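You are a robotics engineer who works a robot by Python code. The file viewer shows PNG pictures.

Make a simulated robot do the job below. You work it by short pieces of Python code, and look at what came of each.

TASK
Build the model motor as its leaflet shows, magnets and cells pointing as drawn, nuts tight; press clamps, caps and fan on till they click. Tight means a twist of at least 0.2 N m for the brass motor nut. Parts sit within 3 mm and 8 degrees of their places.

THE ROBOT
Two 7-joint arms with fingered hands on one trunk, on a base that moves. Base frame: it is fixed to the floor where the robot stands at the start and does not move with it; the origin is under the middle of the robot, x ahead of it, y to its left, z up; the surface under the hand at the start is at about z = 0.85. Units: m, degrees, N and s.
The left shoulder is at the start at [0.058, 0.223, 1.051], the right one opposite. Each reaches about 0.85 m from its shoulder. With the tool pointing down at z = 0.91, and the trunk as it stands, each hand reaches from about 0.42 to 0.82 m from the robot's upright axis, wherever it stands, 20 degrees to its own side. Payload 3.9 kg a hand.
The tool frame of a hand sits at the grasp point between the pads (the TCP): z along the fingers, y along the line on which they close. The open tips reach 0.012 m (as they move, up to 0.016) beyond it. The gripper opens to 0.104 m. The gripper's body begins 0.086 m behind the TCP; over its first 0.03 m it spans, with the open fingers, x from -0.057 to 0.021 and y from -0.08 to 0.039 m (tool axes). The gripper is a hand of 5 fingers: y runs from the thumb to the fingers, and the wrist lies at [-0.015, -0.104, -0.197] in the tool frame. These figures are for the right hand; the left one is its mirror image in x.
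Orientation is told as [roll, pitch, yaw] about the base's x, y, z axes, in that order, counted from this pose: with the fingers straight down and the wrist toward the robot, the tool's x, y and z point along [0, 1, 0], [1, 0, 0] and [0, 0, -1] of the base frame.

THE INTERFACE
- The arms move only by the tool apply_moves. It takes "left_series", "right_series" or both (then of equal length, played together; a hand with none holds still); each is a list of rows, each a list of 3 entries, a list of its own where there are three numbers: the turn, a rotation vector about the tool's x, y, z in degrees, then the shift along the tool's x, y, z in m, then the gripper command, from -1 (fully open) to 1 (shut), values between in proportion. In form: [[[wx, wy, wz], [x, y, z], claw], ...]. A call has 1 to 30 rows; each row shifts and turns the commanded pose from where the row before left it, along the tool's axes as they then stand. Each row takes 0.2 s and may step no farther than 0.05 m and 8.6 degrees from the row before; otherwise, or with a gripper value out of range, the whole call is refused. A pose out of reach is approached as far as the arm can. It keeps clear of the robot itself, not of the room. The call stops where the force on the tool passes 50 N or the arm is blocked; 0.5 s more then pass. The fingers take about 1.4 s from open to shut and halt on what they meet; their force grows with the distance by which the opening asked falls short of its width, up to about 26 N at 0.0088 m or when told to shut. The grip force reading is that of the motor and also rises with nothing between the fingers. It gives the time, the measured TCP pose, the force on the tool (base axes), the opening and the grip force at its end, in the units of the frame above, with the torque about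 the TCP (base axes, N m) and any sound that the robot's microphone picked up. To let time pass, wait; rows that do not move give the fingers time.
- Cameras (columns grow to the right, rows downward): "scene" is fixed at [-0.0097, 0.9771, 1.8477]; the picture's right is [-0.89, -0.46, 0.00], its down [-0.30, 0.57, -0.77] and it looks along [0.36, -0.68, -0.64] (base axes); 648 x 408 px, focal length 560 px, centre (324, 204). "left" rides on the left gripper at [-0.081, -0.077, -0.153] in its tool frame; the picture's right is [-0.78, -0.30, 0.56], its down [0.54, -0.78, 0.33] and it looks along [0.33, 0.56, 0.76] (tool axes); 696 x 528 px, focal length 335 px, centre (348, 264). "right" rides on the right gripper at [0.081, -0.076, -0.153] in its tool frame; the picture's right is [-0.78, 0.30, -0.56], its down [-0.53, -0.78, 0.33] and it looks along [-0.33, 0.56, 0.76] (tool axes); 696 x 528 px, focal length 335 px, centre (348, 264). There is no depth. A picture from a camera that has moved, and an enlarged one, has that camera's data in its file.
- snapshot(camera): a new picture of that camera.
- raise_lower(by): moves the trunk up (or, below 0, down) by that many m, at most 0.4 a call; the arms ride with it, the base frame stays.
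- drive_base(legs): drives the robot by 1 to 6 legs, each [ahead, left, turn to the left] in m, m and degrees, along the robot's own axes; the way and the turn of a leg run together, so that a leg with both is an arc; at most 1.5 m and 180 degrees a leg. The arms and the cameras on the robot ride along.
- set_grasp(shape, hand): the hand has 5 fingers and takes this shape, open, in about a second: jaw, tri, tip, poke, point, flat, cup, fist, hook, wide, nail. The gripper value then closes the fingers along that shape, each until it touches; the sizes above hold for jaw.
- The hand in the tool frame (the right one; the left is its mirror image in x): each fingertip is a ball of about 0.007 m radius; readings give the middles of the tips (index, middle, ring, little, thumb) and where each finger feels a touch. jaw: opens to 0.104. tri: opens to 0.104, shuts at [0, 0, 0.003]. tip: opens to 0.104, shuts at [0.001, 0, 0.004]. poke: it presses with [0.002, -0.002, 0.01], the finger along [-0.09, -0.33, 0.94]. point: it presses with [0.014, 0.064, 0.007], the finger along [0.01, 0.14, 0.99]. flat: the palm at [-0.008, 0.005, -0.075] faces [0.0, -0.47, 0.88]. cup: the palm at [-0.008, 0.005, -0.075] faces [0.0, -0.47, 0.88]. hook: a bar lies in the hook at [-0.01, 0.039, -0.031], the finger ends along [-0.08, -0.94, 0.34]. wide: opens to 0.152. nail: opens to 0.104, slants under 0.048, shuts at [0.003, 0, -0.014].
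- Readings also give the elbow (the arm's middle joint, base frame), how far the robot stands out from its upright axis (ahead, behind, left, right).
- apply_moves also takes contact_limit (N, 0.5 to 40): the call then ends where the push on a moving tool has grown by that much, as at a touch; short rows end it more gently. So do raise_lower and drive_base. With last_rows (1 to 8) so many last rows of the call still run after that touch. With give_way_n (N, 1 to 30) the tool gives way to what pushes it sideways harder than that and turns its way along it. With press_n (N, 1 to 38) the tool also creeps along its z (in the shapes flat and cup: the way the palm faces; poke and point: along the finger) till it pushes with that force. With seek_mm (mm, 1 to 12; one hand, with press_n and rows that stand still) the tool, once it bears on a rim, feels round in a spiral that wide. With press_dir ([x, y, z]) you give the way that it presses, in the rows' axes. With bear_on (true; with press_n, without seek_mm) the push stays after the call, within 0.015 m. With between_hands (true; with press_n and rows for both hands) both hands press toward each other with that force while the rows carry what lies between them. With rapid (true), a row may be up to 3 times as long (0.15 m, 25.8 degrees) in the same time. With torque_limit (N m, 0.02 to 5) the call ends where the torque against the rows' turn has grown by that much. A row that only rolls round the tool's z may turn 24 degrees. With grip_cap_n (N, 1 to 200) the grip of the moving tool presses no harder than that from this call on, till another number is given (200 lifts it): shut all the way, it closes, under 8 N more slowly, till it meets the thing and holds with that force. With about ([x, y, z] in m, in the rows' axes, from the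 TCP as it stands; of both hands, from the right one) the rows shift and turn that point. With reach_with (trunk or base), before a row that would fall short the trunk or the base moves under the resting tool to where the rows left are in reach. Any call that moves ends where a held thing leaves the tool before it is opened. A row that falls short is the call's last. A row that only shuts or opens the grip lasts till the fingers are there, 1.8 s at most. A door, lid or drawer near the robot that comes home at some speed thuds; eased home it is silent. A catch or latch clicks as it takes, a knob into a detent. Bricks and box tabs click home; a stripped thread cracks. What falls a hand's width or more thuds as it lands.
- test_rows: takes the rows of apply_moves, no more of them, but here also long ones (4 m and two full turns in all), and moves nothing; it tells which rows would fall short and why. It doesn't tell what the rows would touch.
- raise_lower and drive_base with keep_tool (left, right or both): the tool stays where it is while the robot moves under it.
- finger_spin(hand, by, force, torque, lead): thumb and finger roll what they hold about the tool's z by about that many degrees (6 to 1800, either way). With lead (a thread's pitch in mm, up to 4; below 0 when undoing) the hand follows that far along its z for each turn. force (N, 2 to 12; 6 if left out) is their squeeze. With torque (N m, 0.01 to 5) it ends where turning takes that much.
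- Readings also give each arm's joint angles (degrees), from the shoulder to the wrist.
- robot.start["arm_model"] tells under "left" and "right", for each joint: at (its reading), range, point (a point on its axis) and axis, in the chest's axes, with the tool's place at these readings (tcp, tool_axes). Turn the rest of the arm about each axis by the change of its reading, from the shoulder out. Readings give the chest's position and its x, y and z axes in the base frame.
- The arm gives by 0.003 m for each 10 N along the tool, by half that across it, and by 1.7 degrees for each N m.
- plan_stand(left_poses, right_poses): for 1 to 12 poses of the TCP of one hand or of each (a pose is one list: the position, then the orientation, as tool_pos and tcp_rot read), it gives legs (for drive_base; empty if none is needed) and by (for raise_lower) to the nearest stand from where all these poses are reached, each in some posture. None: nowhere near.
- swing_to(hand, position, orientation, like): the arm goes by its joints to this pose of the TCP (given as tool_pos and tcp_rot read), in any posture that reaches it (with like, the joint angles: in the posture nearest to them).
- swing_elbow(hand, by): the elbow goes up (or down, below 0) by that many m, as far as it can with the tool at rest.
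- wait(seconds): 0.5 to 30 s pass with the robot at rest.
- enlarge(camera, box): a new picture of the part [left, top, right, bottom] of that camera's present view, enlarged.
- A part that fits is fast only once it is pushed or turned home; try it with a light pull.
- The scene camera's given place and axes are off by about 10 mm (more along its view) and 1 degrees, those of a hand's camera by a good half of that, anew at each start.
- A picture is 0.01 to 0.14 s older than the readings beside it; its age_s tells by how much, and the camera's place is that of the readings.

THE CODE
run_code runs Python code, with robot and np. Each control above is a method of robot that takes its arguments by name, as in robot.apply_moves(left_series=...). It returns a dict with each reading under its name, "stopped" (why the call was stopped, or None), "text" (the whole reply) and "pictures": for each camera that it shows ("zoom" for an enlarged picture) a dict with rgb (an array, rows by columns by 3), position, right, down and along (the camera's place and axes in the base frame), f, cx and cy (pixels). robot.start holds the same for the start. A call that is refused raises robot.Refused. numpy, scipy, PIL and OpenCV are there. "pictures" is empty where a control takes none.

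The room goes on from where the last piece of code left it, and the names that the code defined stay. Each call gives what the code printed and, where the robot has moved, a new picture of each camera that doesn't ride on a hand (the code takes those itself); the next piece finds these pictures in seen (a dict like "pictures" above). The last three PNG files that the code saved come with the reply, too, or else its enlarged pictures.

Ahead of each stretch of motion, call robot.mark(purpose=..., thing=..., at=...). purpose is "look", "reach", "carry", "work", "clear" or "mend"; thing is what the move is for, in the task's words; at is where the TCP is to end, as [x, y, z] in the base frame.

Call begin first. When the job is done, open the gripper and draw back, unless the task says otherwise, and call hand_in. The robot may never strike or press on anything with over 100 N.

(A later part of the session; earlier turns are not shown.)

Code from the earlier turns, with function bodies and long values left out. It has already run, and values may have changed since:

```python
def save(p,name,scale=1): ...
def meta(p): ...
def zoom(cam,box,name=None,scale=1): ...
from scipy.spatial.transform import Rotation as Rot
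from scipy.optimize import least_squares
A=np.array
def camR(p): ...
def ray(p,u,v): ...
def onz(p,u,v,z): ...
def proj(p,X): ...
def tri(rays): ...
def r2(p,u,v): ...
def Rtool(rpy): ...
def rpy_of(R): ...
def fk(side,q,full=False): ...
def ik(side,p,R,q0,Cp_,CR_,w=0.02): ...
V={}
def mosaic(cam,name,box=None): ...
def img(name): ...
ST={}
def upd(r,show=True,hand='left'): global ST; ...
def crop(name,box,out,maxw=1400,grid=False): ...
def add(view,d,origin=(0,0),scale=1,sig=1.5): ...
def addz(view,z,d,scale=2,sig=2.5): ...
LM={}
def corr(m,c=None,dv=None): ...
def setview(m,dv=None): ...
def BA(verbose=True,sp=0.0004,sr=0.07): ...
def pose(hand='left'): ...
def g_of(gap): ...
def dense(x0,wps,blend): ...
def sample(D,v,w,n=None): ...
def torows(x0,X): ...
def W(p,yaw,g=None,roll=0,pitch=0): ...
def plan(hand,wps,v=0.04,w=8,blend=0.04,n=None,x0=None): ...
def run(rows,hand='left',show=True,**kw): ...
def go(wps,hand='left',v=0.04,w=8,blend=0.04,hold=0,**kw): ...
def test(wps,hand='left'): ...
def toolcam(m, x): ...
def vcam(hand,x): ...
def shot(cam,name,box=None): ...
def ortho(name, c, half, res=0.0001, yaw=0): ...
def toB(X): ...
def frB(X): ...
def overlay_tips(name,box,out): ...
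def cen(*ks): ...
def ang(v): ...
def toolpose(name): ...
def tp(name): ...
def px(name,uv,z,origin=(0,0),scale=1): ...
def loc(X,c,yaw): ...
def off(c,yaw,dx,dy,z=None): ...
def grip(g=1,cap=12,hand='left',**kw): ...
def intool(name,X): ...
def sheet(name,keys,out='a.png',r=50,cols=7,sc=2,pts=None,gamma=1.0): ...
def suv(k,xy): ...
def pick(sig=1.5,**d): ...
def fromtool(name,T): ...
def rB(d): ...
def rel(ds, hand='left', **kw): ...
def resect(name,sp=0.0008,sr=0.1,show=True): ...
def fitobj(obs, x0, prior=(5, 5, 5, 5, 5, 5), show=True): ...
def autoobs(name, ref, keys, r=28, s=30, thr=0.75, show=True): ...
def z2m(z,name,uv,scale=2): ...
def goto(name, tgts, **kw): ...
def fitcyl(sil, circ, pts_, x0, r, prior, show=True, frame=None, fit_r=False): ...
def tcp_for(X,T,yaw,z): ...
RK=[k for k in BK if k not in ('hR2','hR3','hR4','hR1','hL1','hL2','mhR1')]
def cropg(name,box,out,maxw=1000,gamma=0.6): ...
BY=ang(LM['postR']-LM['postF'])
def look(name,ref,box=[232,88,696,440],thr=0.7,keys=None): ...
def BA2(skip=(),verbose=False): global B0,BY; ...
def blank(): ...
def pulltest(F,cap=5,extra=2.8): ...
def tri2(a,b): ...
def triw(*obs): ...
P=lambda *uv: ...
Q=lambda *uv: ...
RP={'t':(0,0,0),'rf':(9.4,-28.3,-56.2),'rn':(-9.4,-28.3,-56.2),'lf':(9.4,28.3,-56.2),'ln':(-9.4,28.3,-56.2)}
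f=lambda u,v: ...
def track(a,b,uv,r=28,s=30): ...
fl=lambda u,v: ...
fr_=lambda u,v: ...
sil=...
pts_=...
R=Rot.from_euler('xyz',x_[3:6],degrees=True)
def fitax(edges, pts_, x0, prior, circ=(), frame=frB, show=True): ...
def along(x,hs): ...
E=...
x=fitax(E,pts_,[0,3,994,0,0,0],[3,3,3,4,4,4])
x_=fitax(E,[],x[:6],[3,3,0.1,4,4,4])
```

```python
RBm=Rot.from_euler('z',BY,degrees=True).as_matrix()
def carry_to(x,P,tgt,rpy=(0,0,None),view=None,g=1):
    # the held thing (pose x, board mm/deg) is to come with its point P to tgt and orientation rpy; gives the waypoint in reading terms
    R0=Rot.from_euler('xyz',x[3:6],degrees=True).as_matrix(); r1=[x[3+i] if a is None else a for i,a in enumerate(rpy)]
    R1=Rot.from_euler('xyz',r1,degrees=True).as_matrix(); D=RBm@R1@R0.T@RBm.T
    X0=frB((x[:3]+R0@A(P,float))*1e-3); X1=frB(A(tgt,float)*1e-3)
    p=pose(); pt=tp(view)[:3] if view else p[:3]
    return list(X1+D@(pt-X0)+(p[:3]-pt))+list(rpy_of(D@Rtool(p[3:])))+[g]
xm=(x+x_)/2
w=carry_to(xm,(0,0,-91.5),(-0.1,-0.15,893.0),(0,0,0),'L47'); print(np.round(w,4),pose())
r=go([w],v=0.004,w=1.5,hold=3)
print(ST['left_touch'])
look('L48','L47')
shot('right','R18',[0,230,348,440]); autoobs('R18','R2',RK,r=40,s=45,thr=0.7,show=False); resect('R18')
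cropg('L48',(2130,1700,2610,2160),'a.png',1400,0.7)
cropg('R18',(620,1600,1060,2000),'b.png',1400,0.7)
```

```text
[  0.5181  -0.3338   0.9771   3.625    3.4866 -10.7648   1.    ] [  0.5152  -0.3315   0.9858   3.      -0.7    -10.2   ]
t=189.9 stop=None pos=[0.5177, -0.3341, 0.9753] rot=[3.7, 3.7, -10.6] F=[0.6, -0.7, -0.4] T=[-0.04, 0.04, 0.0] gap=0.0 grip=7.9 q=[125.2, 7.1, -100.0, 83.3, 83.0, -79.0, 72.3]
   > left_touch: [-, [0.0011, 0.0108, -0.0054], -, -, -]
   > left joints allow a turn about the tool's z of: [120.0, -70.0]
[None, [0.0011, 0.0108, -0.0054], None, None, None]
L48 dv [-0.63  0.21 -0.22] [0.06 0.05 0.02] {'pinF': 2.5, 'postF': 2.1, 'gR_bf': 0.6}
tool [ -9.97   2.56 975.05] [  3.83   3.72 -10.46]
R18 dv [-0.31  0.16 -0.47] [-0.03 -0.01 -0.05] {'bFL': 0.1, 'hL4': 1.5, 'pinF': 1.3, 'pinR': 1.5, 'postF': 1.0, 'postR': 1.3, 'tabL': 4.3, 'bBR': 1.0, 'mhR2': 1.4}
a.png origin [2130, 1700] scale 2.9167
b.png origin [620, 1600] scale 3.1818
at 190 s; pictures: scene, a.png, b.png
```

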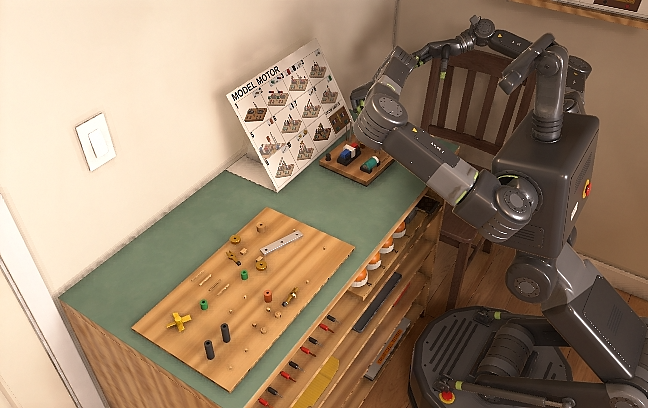

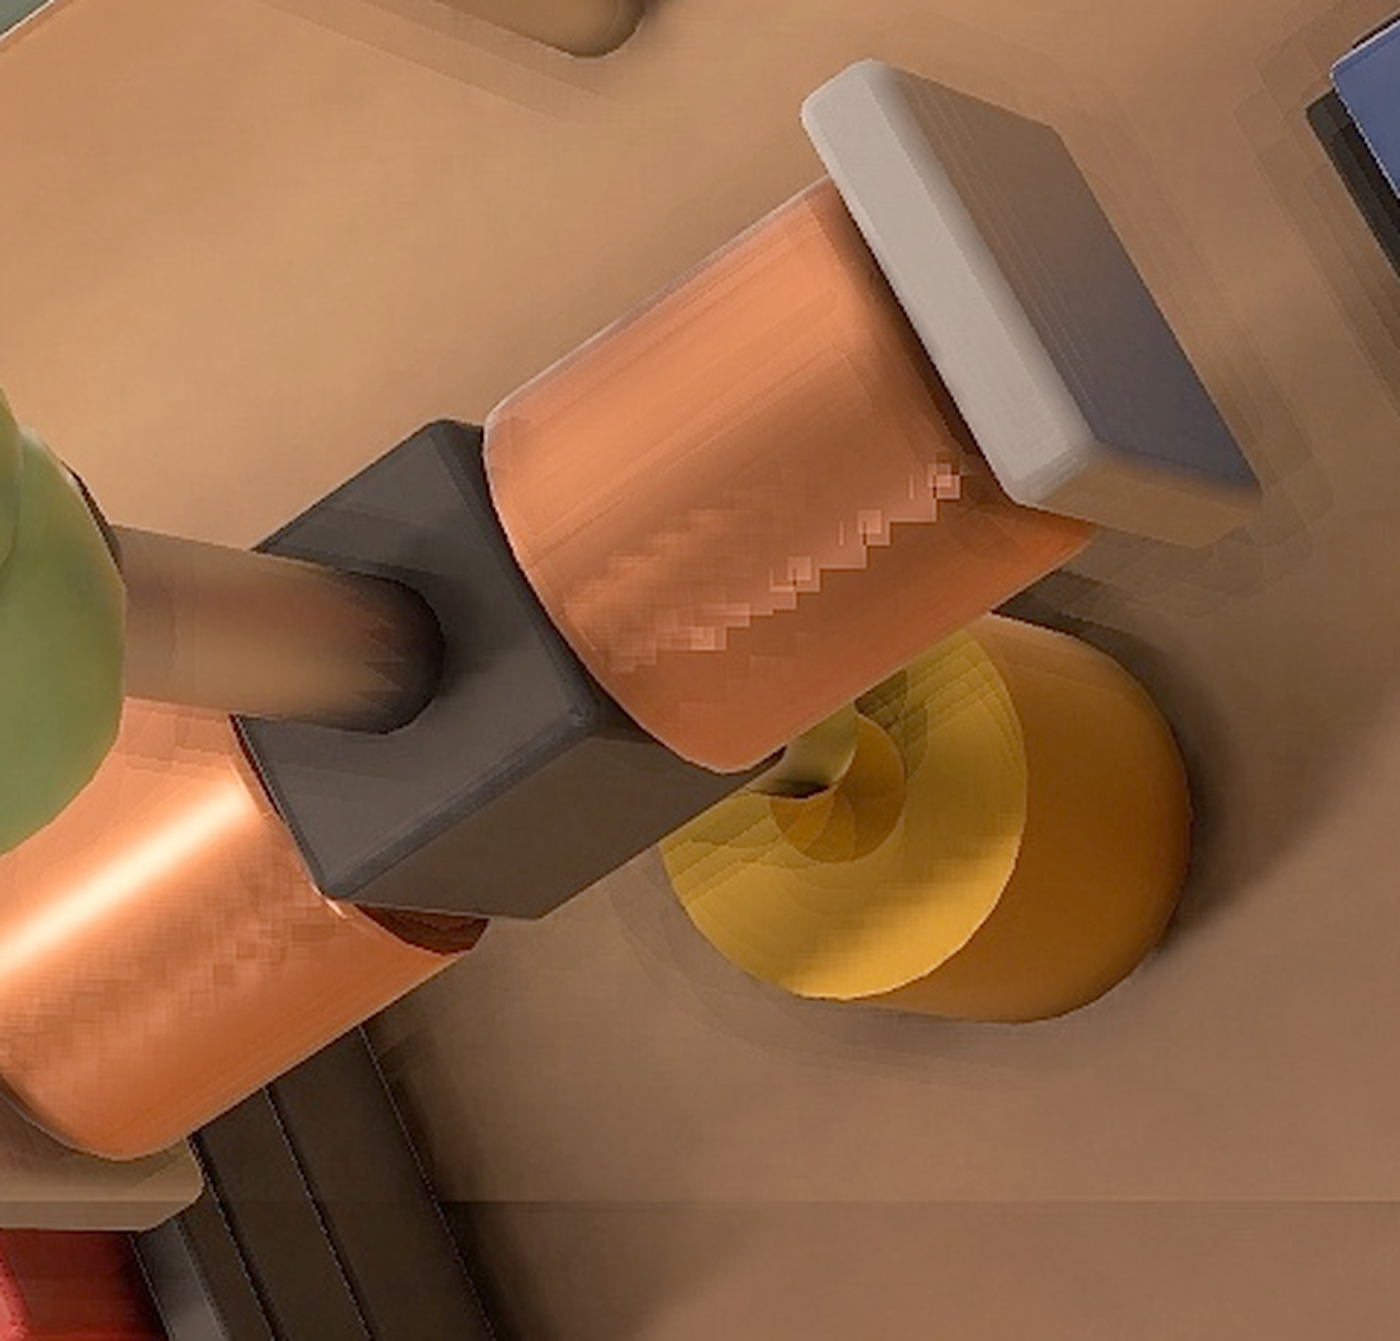

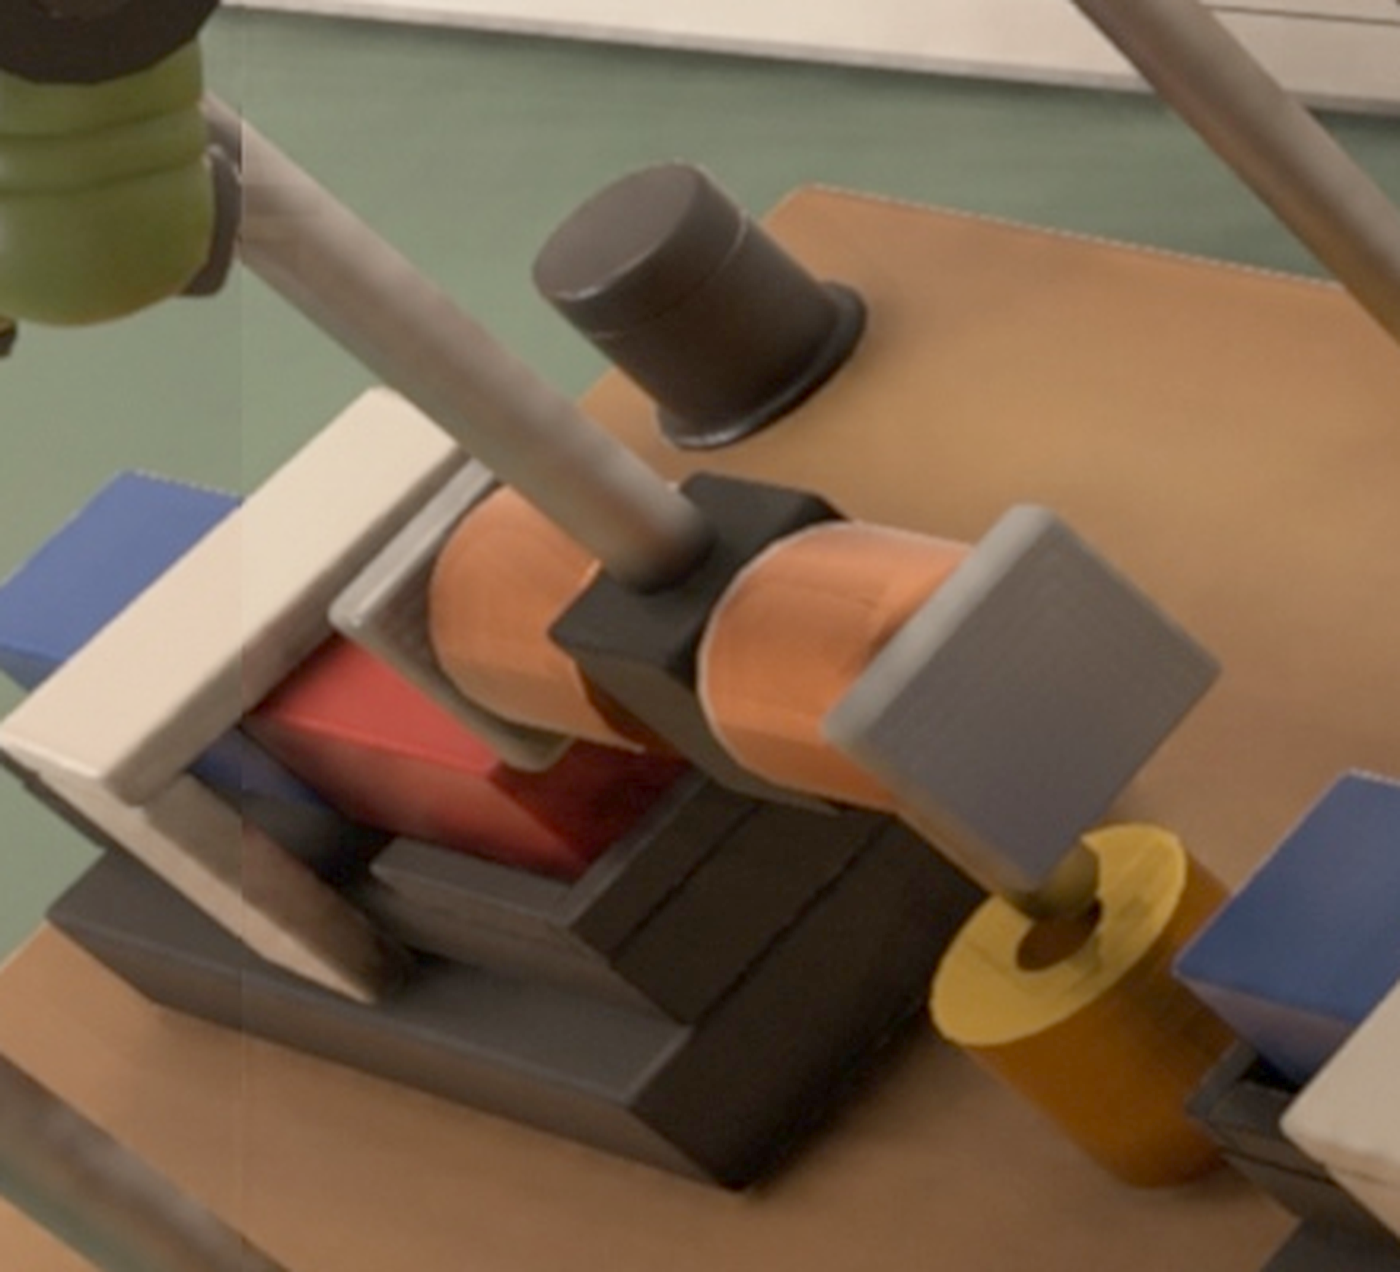

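```python
add('L48',{'bearing':(838,788)},(2130,1700),2.9167,sig=1.0); resect('L48')
fr_=lambda u,v:A([620,1600])+A([u,v])/3.1818
E=[('L48',1,3,[fl(120,525),fl(255,551),fl(380,575)]),('L48',-1,3,[fl(127,698),fl(232,714),fl(350,730),fl(775,797)]),
   ('R18',1,3,[fr_(210,97),fr_(400,254),fr_(580,405),fr_(675,484)]),('R18',-1,3,[fr_(243,260),fr_(385,385),fr_(500,482),fr_(598,561),fr_(1020,908)])]
pts_=[('L48',RP['rf'],fl(884,60)),('L48',RP['rn'],fl(1093,445)),('R18',RP['rf'],fr_(1048,508)),('R18',RP['rn'],fr_(838,742)),('R18',RP['ln'],fr_(329,612))]
x=fitax(E,pts_,[0,1,984,0,0,0],[3,3,3,4,4,4]); along(x,(0,-56,-75,-92))
x_=fitax(E,[],x[:6],[3,3,0.1,4,4,4]); along(x_,(0,-56,-75,-92))
print(tri2(('L48',fl(838,788)),('R18',fr_(1058,934))))
print(tri2(('L48',fl(803,737)),('R18',fr_(1060,878))))
```

```text
L48 dv [-0.73  0.22 -0.15] [0.05 0.02 0.  ] {'pinF': 2.9, 'postF': 1.9, 'gR_bf': 0.9, 'bearing': 0.7}
ax [ -0.44  -0.58 983.65  -0.37  -1.35   0.87  -0.01] sd [0.25 0.33 0.21 0.36 0.29 0.22 0.05] res [-1.6 -1.4 -1.1 -1.8 -1.7 -0.7 -1.1 -0.7  0.4  1.1  1.6  1.4  0.3  0.3  0.9  2.5 -7.6 -4.8  2.4 10.1  2.2 -1.  -0.3  1.8 -1.5  5. ]
0 [ -0.44  -0.58 983.65]
-56 [  0.89  -0.93 927.66]
-75 [  1.34  -1.05 908.67]
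-92 [  1.74  -1.15 891.67]
ax [ -0.52  -0.4  983.65   0.28  -1.96   0.89   0.02] sd [0.38 0.62 0.1  0.72 0.47 4.   0.05] res [-0.1  0.   0.2 -0.2 -0.2  0.6 -0.3 -0.8 -0.1  0.1  0.4  1.2 -0.2 -0.6 -0.2  0.1]
0 [ -0.52  -0.4  983.65]
-56 [  1.39  -0.1  927.68]
-75 [  2.04   0.01 908.69]
-92 [  2.62   0.1  891.7 ]
(array([ -0.14,   0.09, 889.57]), 0.0)
(array([  1.96,  -0.69, 892.67]), 0.39)
at 190 s; pictures: none, as the robot has not moved
```

```python
r=rel([(-2.2,0.5,-1.0)],v=0.002,hold=2)
look('L49','L48',box=[232,176,580,440])
shot('right','R19',[0,230,348,440]); autoobs('R19','R2',RK,r=40,s=45,thr=0.7,show=False); resect('R19')
cropg('L49',(2300,1850,2540,2080),'a.png',900,0.7)
cropg('R19',(860,1790,1030,1960),'b.png',900,0.7)
```

```text
t=190.8 stop=None pos=[0.5174, -0.3327, 0.9746] rot=[3.7, 3.7, -10.6] F=[-0.2, -0.6, -0.4] T=[-0.01, -0.01, 0.03] gap=0.0 grip=8.4 q=[125.5, 7.3, -100.9, 83.9, 83.4, -78.2, 72.8]
   > left_touch: [-, [0.0006, 0.011, -0.0057], -, -, -]
   > left joints allow a turn about the tool's z of: [120.0, -70.0]
L49 dv [-0.36  0.33 -0.19] [0.08 0.02 0.02] {'pinF': 2.6, 'postF': 2.4, 'gR_bf': 0.8}
tool [-11.49   4.06 973.67] [  3.68   3.69 -10.45]
R19 dv [-0.28  0.22 -0.53] [-0.03 -0.01 -0.06] {'bFL': 0.2, 'hL4': 1.5, 'pinF': 1.0, 'pinR': 1.3, 'postF': 0.9, 'postR': 1.4, 'tabL': 4.6, 'bBR': 1.0, 'mhR2': 1.4}
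a.png origin [2300, 1850] scale 3.75
b.png origin [860, 1790] scale 5.2941
at 191 s; pictures: scene, a.png, b.png
```

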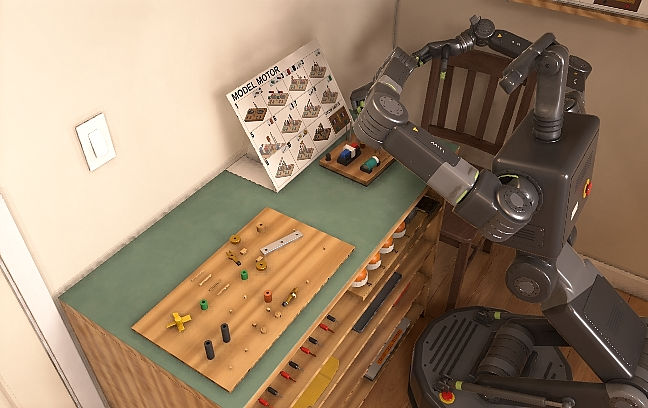

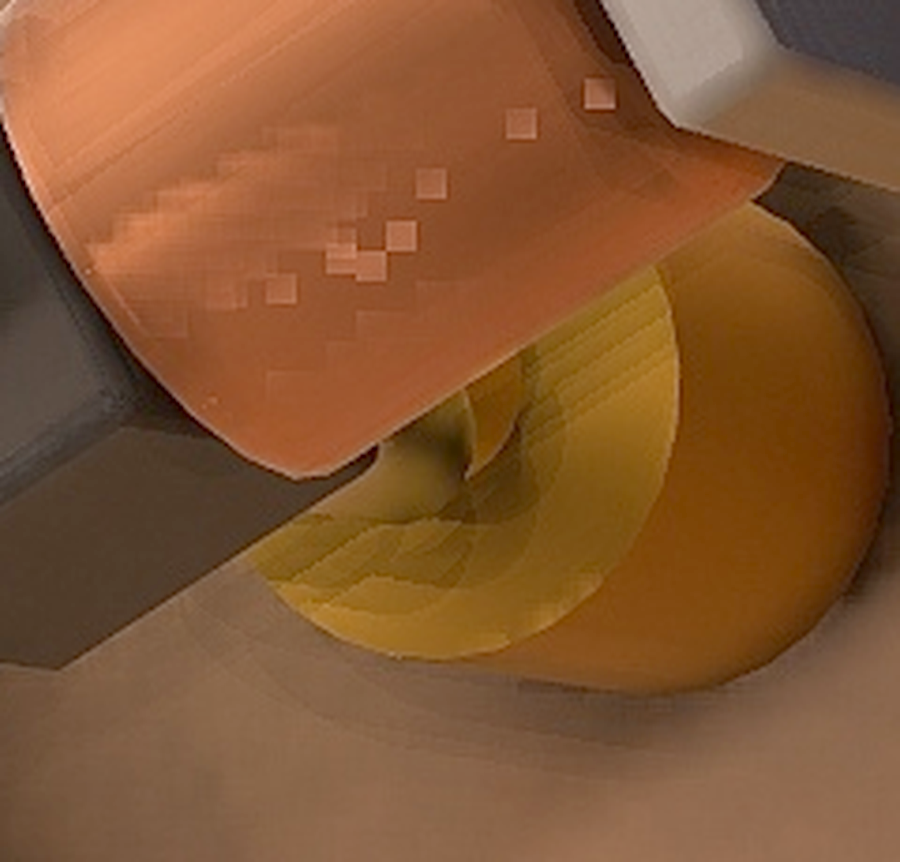

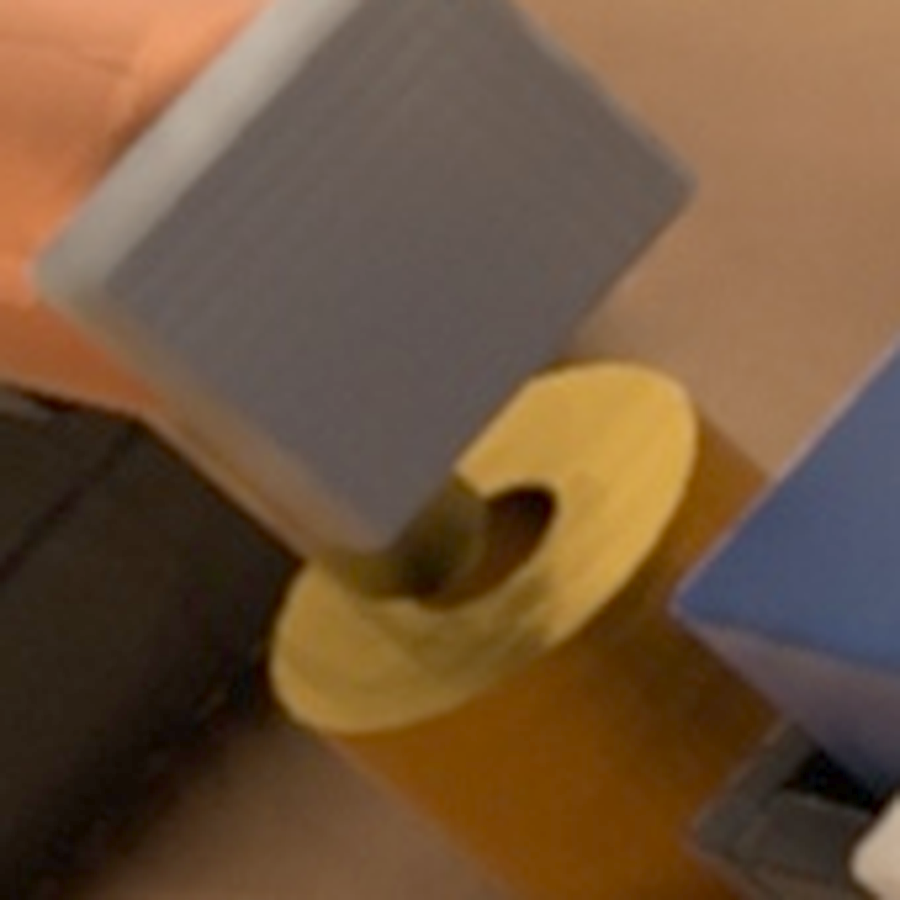

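```python
obs_r=[]
for k,uv in (('rf',fr_(1048,508)),('rn',fr_(838,742)),('ln',fr_(329,612))):
    q,c=track('R18','R19',uv,r=20,s=25); obs_r.append(('R19',RP[k],q)); print(k,np.round(q-uv,1),round(c,2))
for k,uv in (('rf',fl(884,60)),('rn',fl(1093,445))):
    q,c=track('L48','L49',uv,r=20,s=25); obs_r.append(('L49',RP[k],q)); print(k,np.round(q-uv,1),round(c,2))
f2=lambda u,v:A([2300,1850])+A([u,v])/3.75
g2=lambda u,v:A([860,1790])+A([u,v])/5.2941
E2=[('L49',-1,3,[f2(310,513),f2(380,523)]),('R19',-1,3,[g2(335,574),g2(365,594)]),('R19',1,3,[g2(462,474)])]
x=fitax(E2,obs_r,[0,1,982.5,0,0,0],[3,3,3,4,4,4]); along(x,(0,-56,-75,-92))
print(tri2(('L49',f2(408,448)),('R19',g2(425,538))), tri2(('L49',f2(444,397)),('R19',g2(484,546))))
blank()
```

```text
rf [-10.9  13.7] 0.97
rn [-13.   13.3] 0.99
ln [-13.6  11.3] 0.99
rf [ 3.  11.1] 0.98
rn [ 1.9 10.8] 0.99
ax [ -0.67   0.02 982.71   0.57   0.67   0.19   0.04] sd [0.46 0.36 0.23 0.36 0.4  0.27 0.16] res [-2.   0.1  2.2  3.1  0.7  4.  -0.6  0.2  0.8 -0.5 -0.2 -4.6 -7.7  2.3  8.4]
0 [ -0.67   0.02 982.71]
-56 [ -1.33   0.58 926.72]
-75 [ -1.55   0.77 907.72]
-92 [ -1.75   0.94 890.72]
(array([ -1.46,   1.38, 890.84]), 0.45) (array([ -0.4 ,  -0.1 , 889.59]), 0.26)
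at 191 s; pictures: z.png
```

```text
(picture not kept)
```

```python
r=rel([(1.1,-1.0,-0.5),(1.1,-1.0,-5)],v=0.0012,blend=0.0003,contact_limit=2.5)
print(ST['left_touch'])
look('L50','L49',box=[232,176,580,440])
shot('right','R20',[0,230,348,440]); autoobs('R20','R2',RK,r=40,s=45,thr=0.7,show=False); resect('R20')
cropg('L50',(2130,1700,2610,2160),'a.png',900,0.7)
cropg('R20',(620,1600,1060,2000),'b.png',1100,0.7)
```

```text
t=192.8 stop=None pos=[0.5157, -0.3329, 0.9691] rot=[3.7, 3.6, -10.5] F=[0.5, 0.9, -0.3] T=[0.0, 0.02, -0.01] gap=0.0 grip=7.7 q=[125.0, 7.2, -101.1, 84.1, 82.9, -78.0, 73.2]
   > left_touch: [-, [0.0015, 0.0112, -0.0062], -, -, -]
   > left joints allow a turn about the tool's z of: [120.0, -70.0]
[None, [0.0015, 0.0112, -0.0062], None, None, None]
L50 dv [-1.02  0.6  -0.16] [0.09 0.02 0.07] {'pinF': 2.7, 'postF': 2.4, 'gR_bf': 1.5}
tool [-11.85   3.19 968.31] [  3.7    3.63 -10.52]
R20 dv [-0.31  0.14 -0.46] [-0.03 -0.01 -0.06] {'bFL': 0.1, 'hL4': 1.5, 'pinF': 1.3, 'pinR': 1.4, 'postF': 1.0, 'postR': 1.3, 'tabL': 4.3, 'bBR': 1.3, 'mhR2': 1.4}
a.png origin [2130, 1700] scale 1.875
b.png origin [620, 1600] scale 2.5
at 193 s; pictures: scene, a.png, b.png
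```

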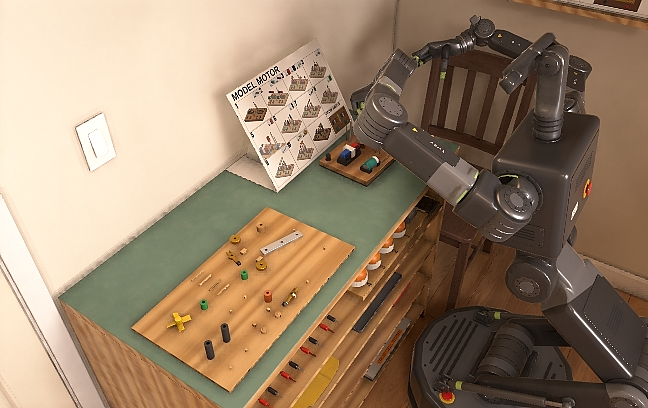

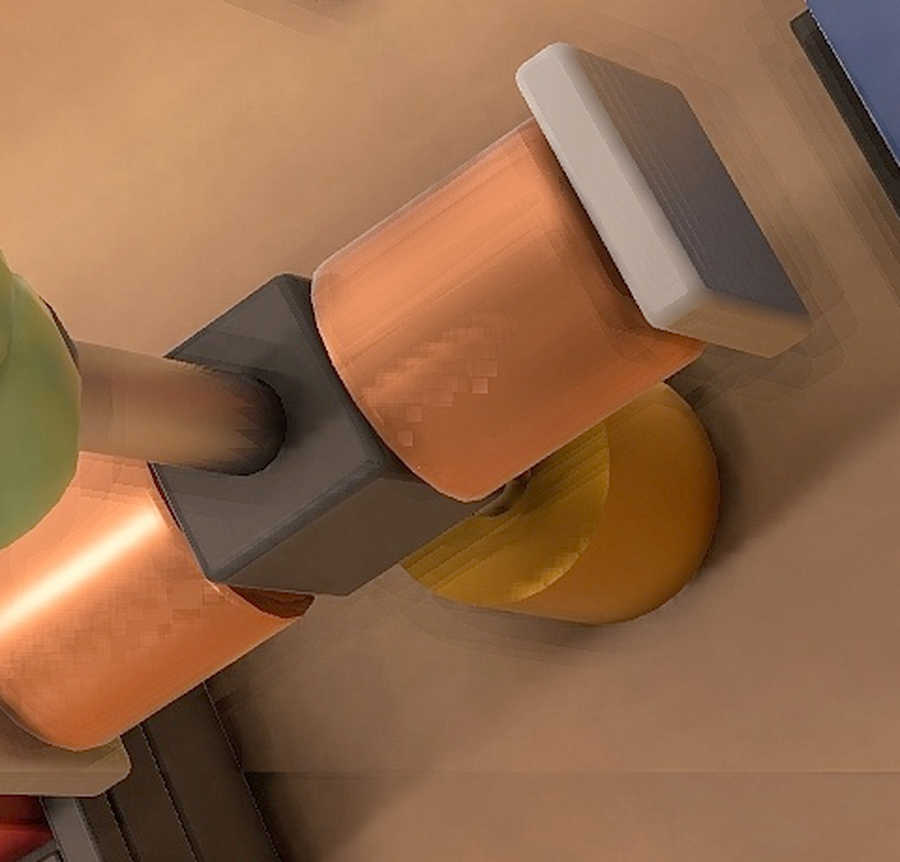

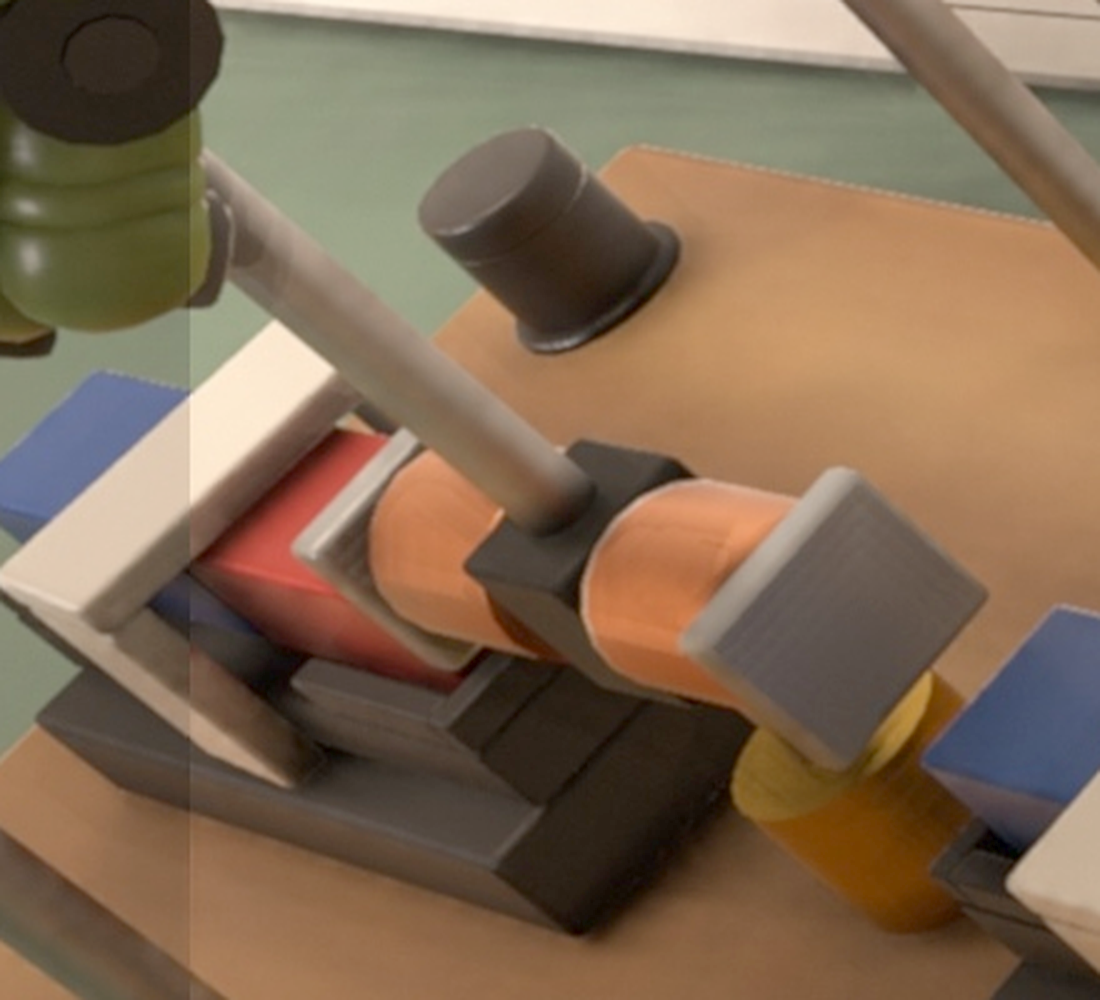

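```python
r=rel([(0.9,0,-15)],v=0.0025,contact_limit=2.5)
print(ST['left_touch'])
look('L51','L50',box=[232,176,580,440])
shot('right','R21',[0,230,348,440]); autoobs('R21','R2',RK,r=40,s=45,thr=0.7,show=False); resect('R21')
cropg('L51',(1900,1600,2700,2300),'a.png',1100,0.7)
cropg('R21',(540,1540,1100,2040),'b.png',1300,0.7)
```

```text
t=195.2 stop=stopped in row 8 (left hand): the force on the tool changed by as much as was asked; the commanded pose now lies on the row's line, as far along as the tool got pos=[0.5165, -0.3339, 0.9551] rot=[3.8, 3.7, -10.6] F=[-0.3, -0.2, -1.0] T=[-0.01, 0.01, -0.04] gap=0.0 grip=8.3 q=[123.7, 7.1, -101.7, 84.6, 81.6, -77.3, 74.2]
   > left_touch: [-, [0.0017, 0.0107, -0.0057], -, -, -]
   > left joints allow a turn about the tool's z of: [120.0, -70.0]
   > stopped in row 8 (left hand): the force on the tool changed by as much as was asked; the commanded pose now lies on the row's line, as far along as the tool got
[None, [0.0017, 0.0107, -0.0057], None, None, None]
L51 dv [-0.35 -0.33 -0.73] [0.04 0.   0.05] {'pinF': 3.0, 'postF': 3.4, 'gR_bf': 1.6}
tool [-10.1    2.13 955.05] [  3.72   3.72 -10.45]
R21 dv [-0.27  0.19 -0.55] [-0.03 -0.02 -0.06] {'bFL': 0.1, 'hL4': 1.6, 'pinF': 1.4, 'pinR': 1.3, 'postF': 0.9, 'postR': 1.4, 'tabL': 5.0, 'bBR': 1.0, 'mhR2': 1.4}
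a.png origin [1900, 1600] scale 1.375
b.png origin [540, 1540] scale 2.3214
at 195 s; pictures: scene, a.png, b.png
```

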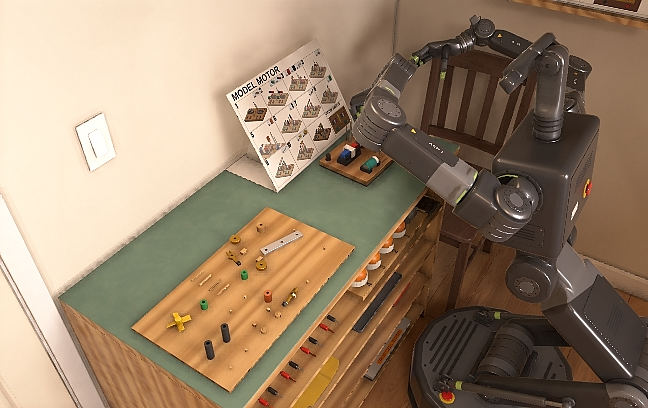

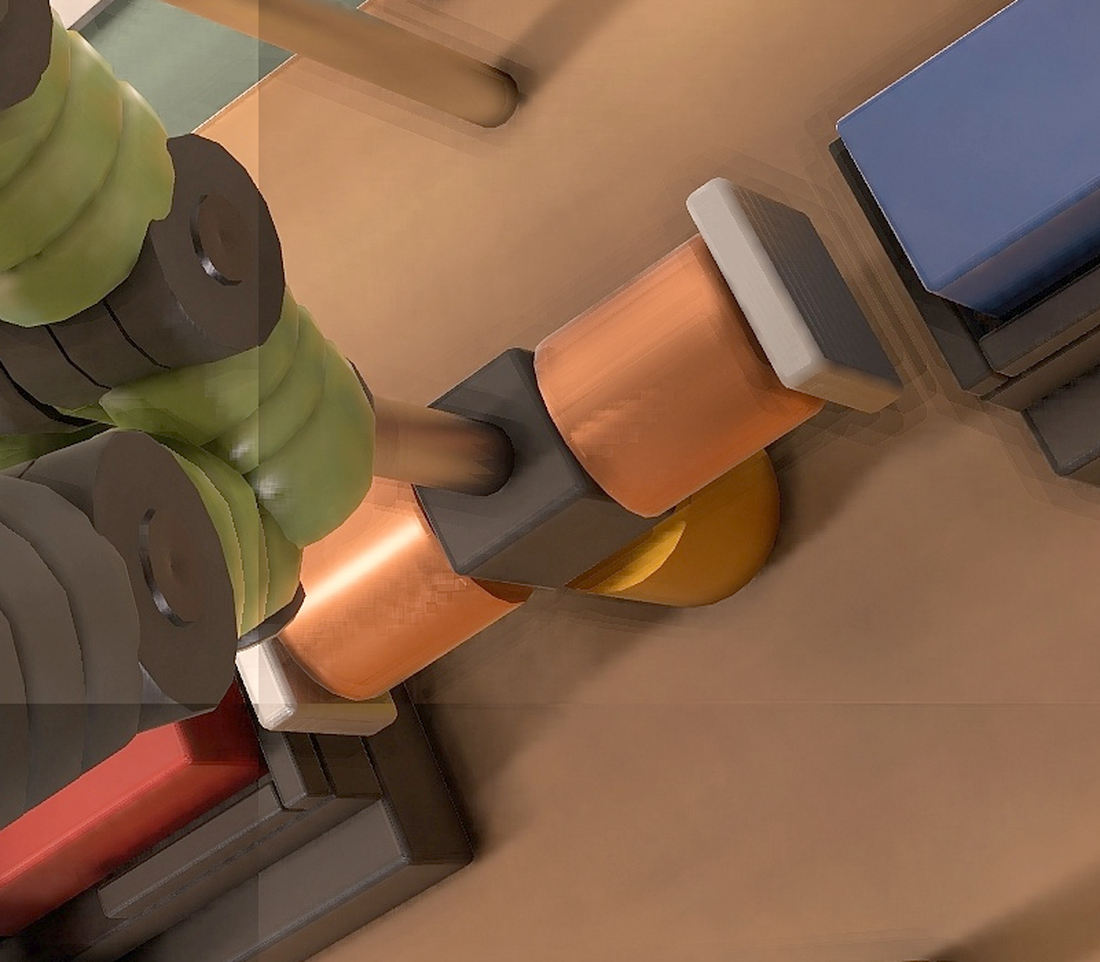

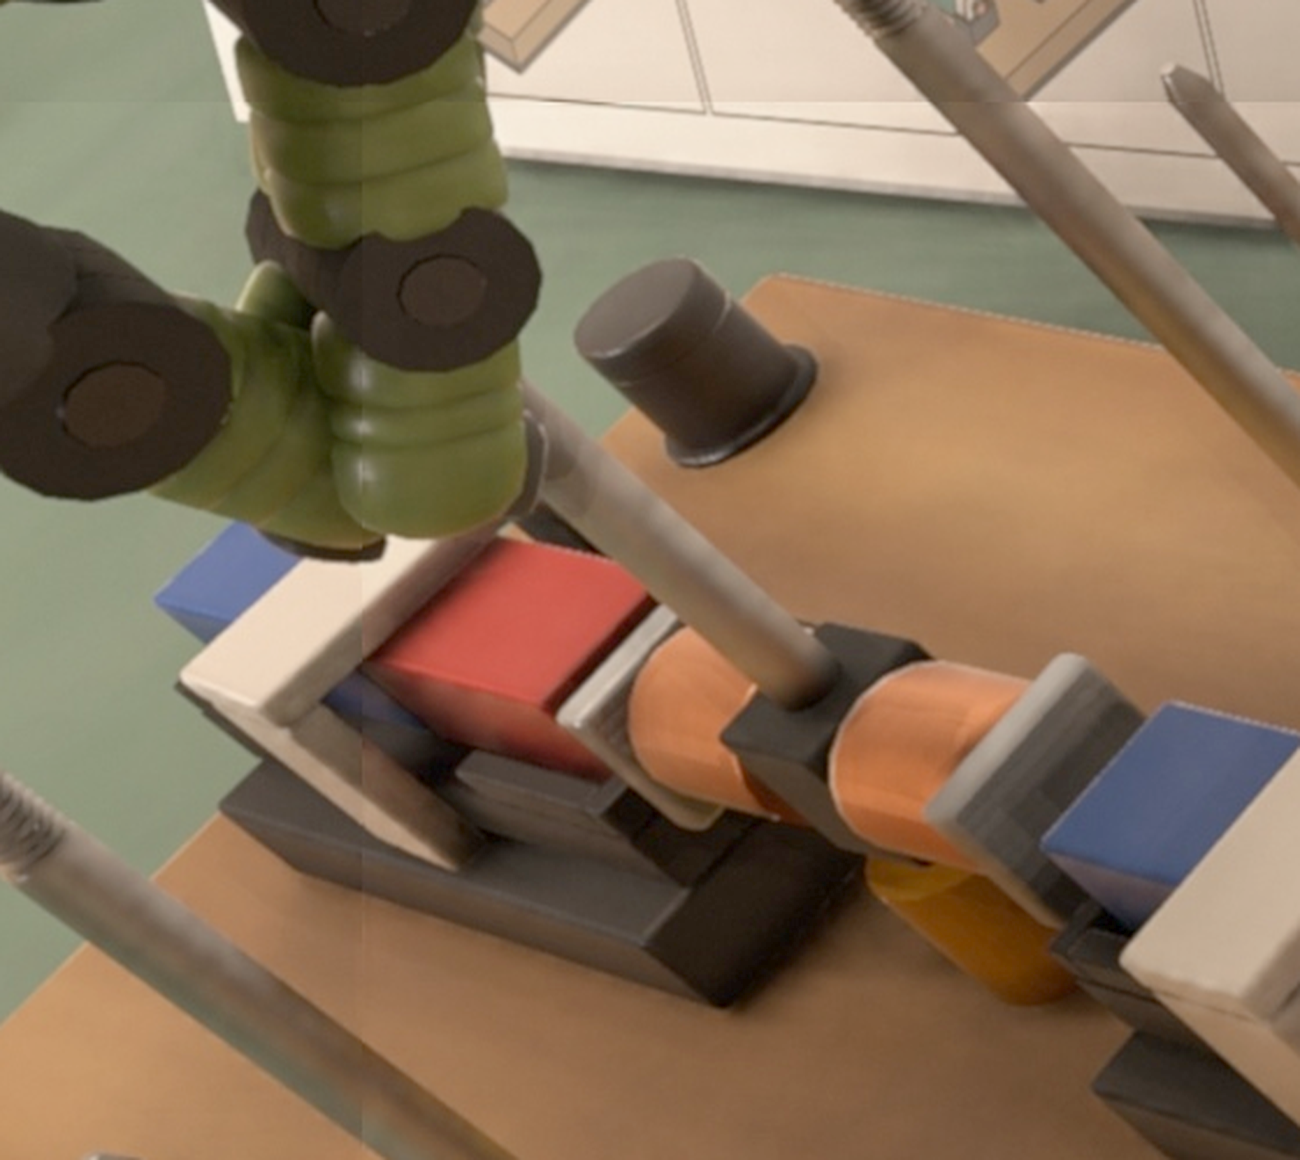

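```python
l3=lambda u,v:A([1900,1600])+A([u,v])/1.375
r3=lambda u,v:A([540,1540])+A([u,v])/2.3214
for n,a,b in (('thumbIP',l3(168,566),r3(115,404)),('indexDIP',l3(217,238),r3(442,290))):
    X,e=tri2(('L51',a),('R21',b)); print(n,X,e,np.round(intool('L51',frB(X*1e-3))*1e3,1))
E=[('L51',1,3,[l3(378,398),l3(430,407),l3(485,420)]),('L51',-1,3,[l3(375,477),l3(415,485),l3(470,494)]),
   ('R21',1,3,[r3(528,381),r3(640,480),r3(790,613)]),('R21',-1,3,[r3(550,508),r3(660,600),r3(760,684)])]
pts_=[('L51',RP['rf'],l3(725,178)),('L51',RP['rn'],l3(820,360)),('R21',RP['rf'],r3(1082,657)),('R21',RP['rn'],r3(937,824)),('R21',RP['ln'],r3(556,716))]
x=fitax(E,pts_,[0,0,964,0,0,0],[3,3,3,4,4,4]); along(x,(0,-56,-75,-92))
print(g_of(0.010),g_of(0.02))
```

```text
thumbIP [-20.6   -9.74 973.43] 0.14 [-10.9 -11.5 -18.4]
indexDIP [ -0.65 -16.6  965.74] 0.1 [-17.8   9.  -12.5]
ax [ -0.3   -0.95 965.29   0.33  -0.07   0.97  -0.01] sd [0.35 0.37 0.22 0.41 0.42 0.25 0.05] res [-3.4 -0.5 -0.3 -2.1 -2.1 -0.5  0.1  0.7  1.5 -0.2  1.2  2.4 -8.3 -4.9  2.9 10.1  2.3 -1.1 -1.5  1.6 -0.7  6. ]
0 [ -0.3   -0.95 965.29]
-56 [ -0.23  -0.63 909.29]
-75 [ -0.21  -0.53 890.29]
-92 [ -0.19  -0.43 873.29]
0.8076923076923077 0.6153846153846154
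at 195 s; pictures: none, as the robot has not moved
```

```python
robot.mark(purpose="clear",thing="rotor",at=[0.509,-0.333,0.975])
r=rel([(-2,0,0,0,0,0,0.93),(-7,0,1.5,0,0,0,0.80),(-9,0,5,0,0,0,0.78)],v=0.002,blend=0.0005,contact_limit=4)
print(ST.get('left_touch'),ST['left_fingertips'])
look('L52','L51',box=[232,176,580,440])
shot('right','R22',[0,230,348,440]); autoobs('R22','R2',RK,r=40,s=45,thr=0.7,show=False); resect('R22')
cropg('L52',(1800,1500,2700,2300),'a.png',1100,0.7)
cropg('R22',(500,1540,1100,2040),'b.png',1300,0.7)
```

```text
t=197.3 stop=None pos=[0.5086, -0.3331, 0.9604] rot=[3.6, 3.7, -10.5] F=[0.1, -0.3, 0.1] T=[0.0, 0.0, -0.01] gap=0.0114 grip=0.0 q=[124.5, 7.7, -101.0, 86.5, 81.9, -78.2, 75.3]
   > left joints allow a turn about the tool's z of: [130.0, -70.0]
None [[-0.009, 0.0128, 0.0037], [0.0088, 0.0131, 0.0052], [0.0249, -0.0062, -0.0544], [0.0359, -0.0076, -0.0614], [-0.0005, -0.0151, 0.003]]
L52 dv [-1.32  0.23  0.5 ] [0.01 0.02 0.05] {'pinF': 0.9, 'gR_bf': 0.8}
tool [-19.12   2.81 961.24] [  3.62   3.63 -10.53]
R22 dv [-0.24  0.23 -0.53] [-0.03  0.   -0.06] {'bFL': 0.1, 'hL4': 1.6, 'pinF': 0.7, 'pinR': 1.4, 'postR': 1.3, 'tabL': 4.3, 'bBR': 1.0, 'mhR2': 1.4}
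a.png origin [1800, 1500] scale 1.2222
b.png origin [500, 1540] scale 2.1667
at 197 s; pictures: scene, a.png, b.png
```

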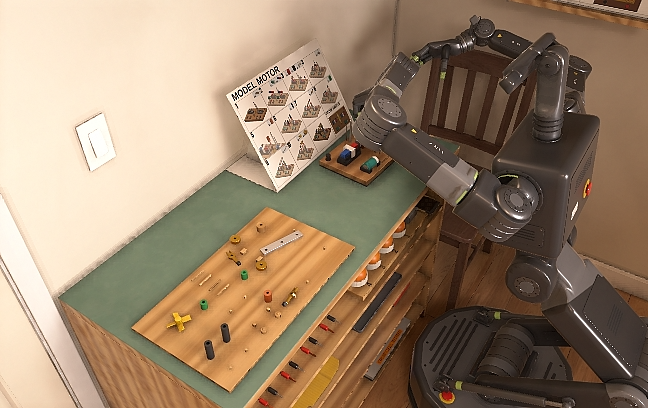

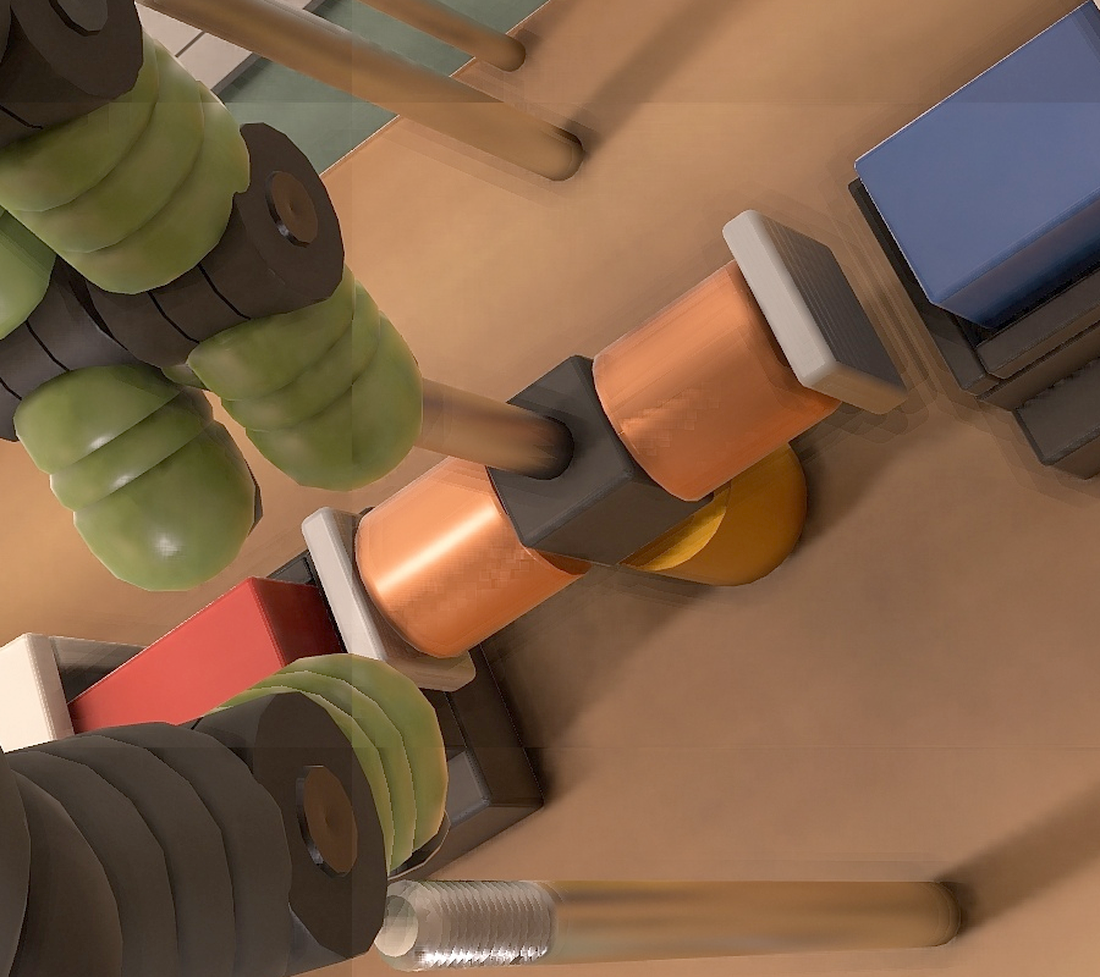

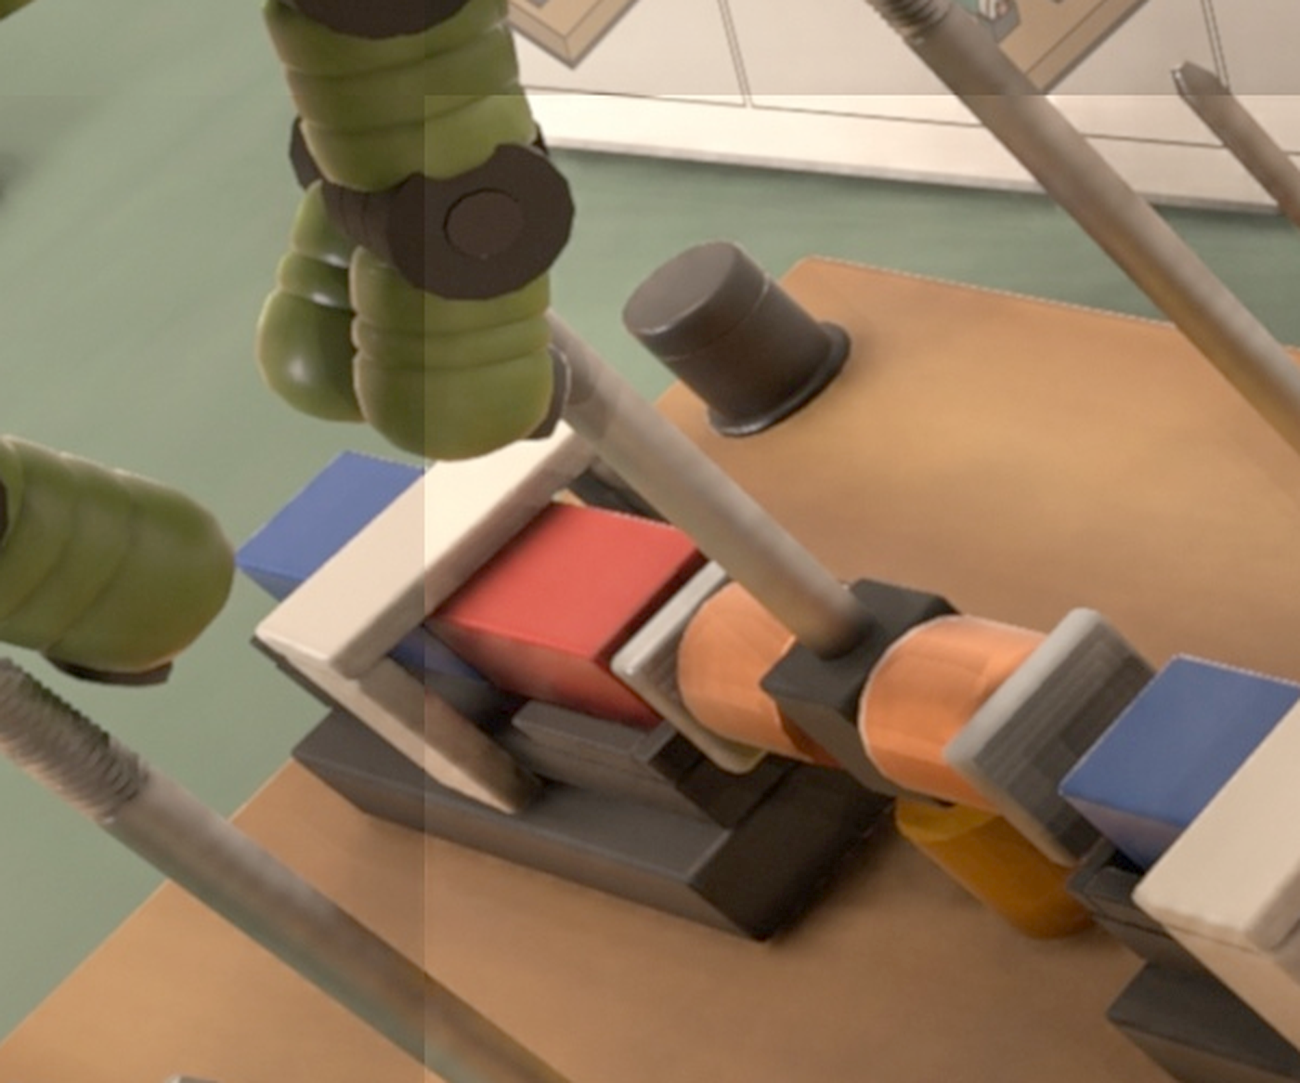

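```python
c=A(LM['comm']); p=pose(); g=g_of(0.038)
wps=[list(p[:3]+[0,0,0.03])+list(p[3:])+[0.78],W(frB([-0.03,0.12,1.0]),0,g),W([c[0],c[1]-0.05,0.97],26,g),W([c[0],c[1],0.905],30,g)]
test(wps+[W([c[0],c[1],0.88],30,g),W(frB([0,0,0.99]),30,g),W(frB([0,0,0.93]),30,g)])
robot.mark(purpose="reach",thing="commutator",at=[c[0],c[1],0.881])
r=go(wps,v=0.04,w=8,blend=0.02,hold=1)
shot('left','L53',[116,88,696,528])
crop('L53',(1300,1200,3100,2900),'a.png',1400)
crop('L53',(1950,1850,2450,2350),'b.png',1000)
```

```text
every row is in reach
left fingertips at the last pose, as now bent (base frame): [[0.542, -0.338, 0.927], [0.533, -0.322, 0.926], [0.508, -0.318, 0.985], [0.501, -0.309, 0.992], [0.514, -0.343, 0.927]]
t=202.2 stop=None pos=[0.4797, 0.293, 0.9031] rot=[0.0, -0.2, 29.8] F=[-0.3, 0.3, 0.1] T=[-0.02, 0.02, 0.01] gap=0.0377 grip=0.0 q=[127.2, 95.0, -106.6, 105.1, 63.4, -75.6, 47.9]
   > left joints allow a turn about the tool's z of: [150.0, -140.0]
a.png origin [1300, 1200] scale 0.7778
b.png origin [1950, 1850] scale 2.0
at 202 s; pictures: scene, a.png, b.png
```

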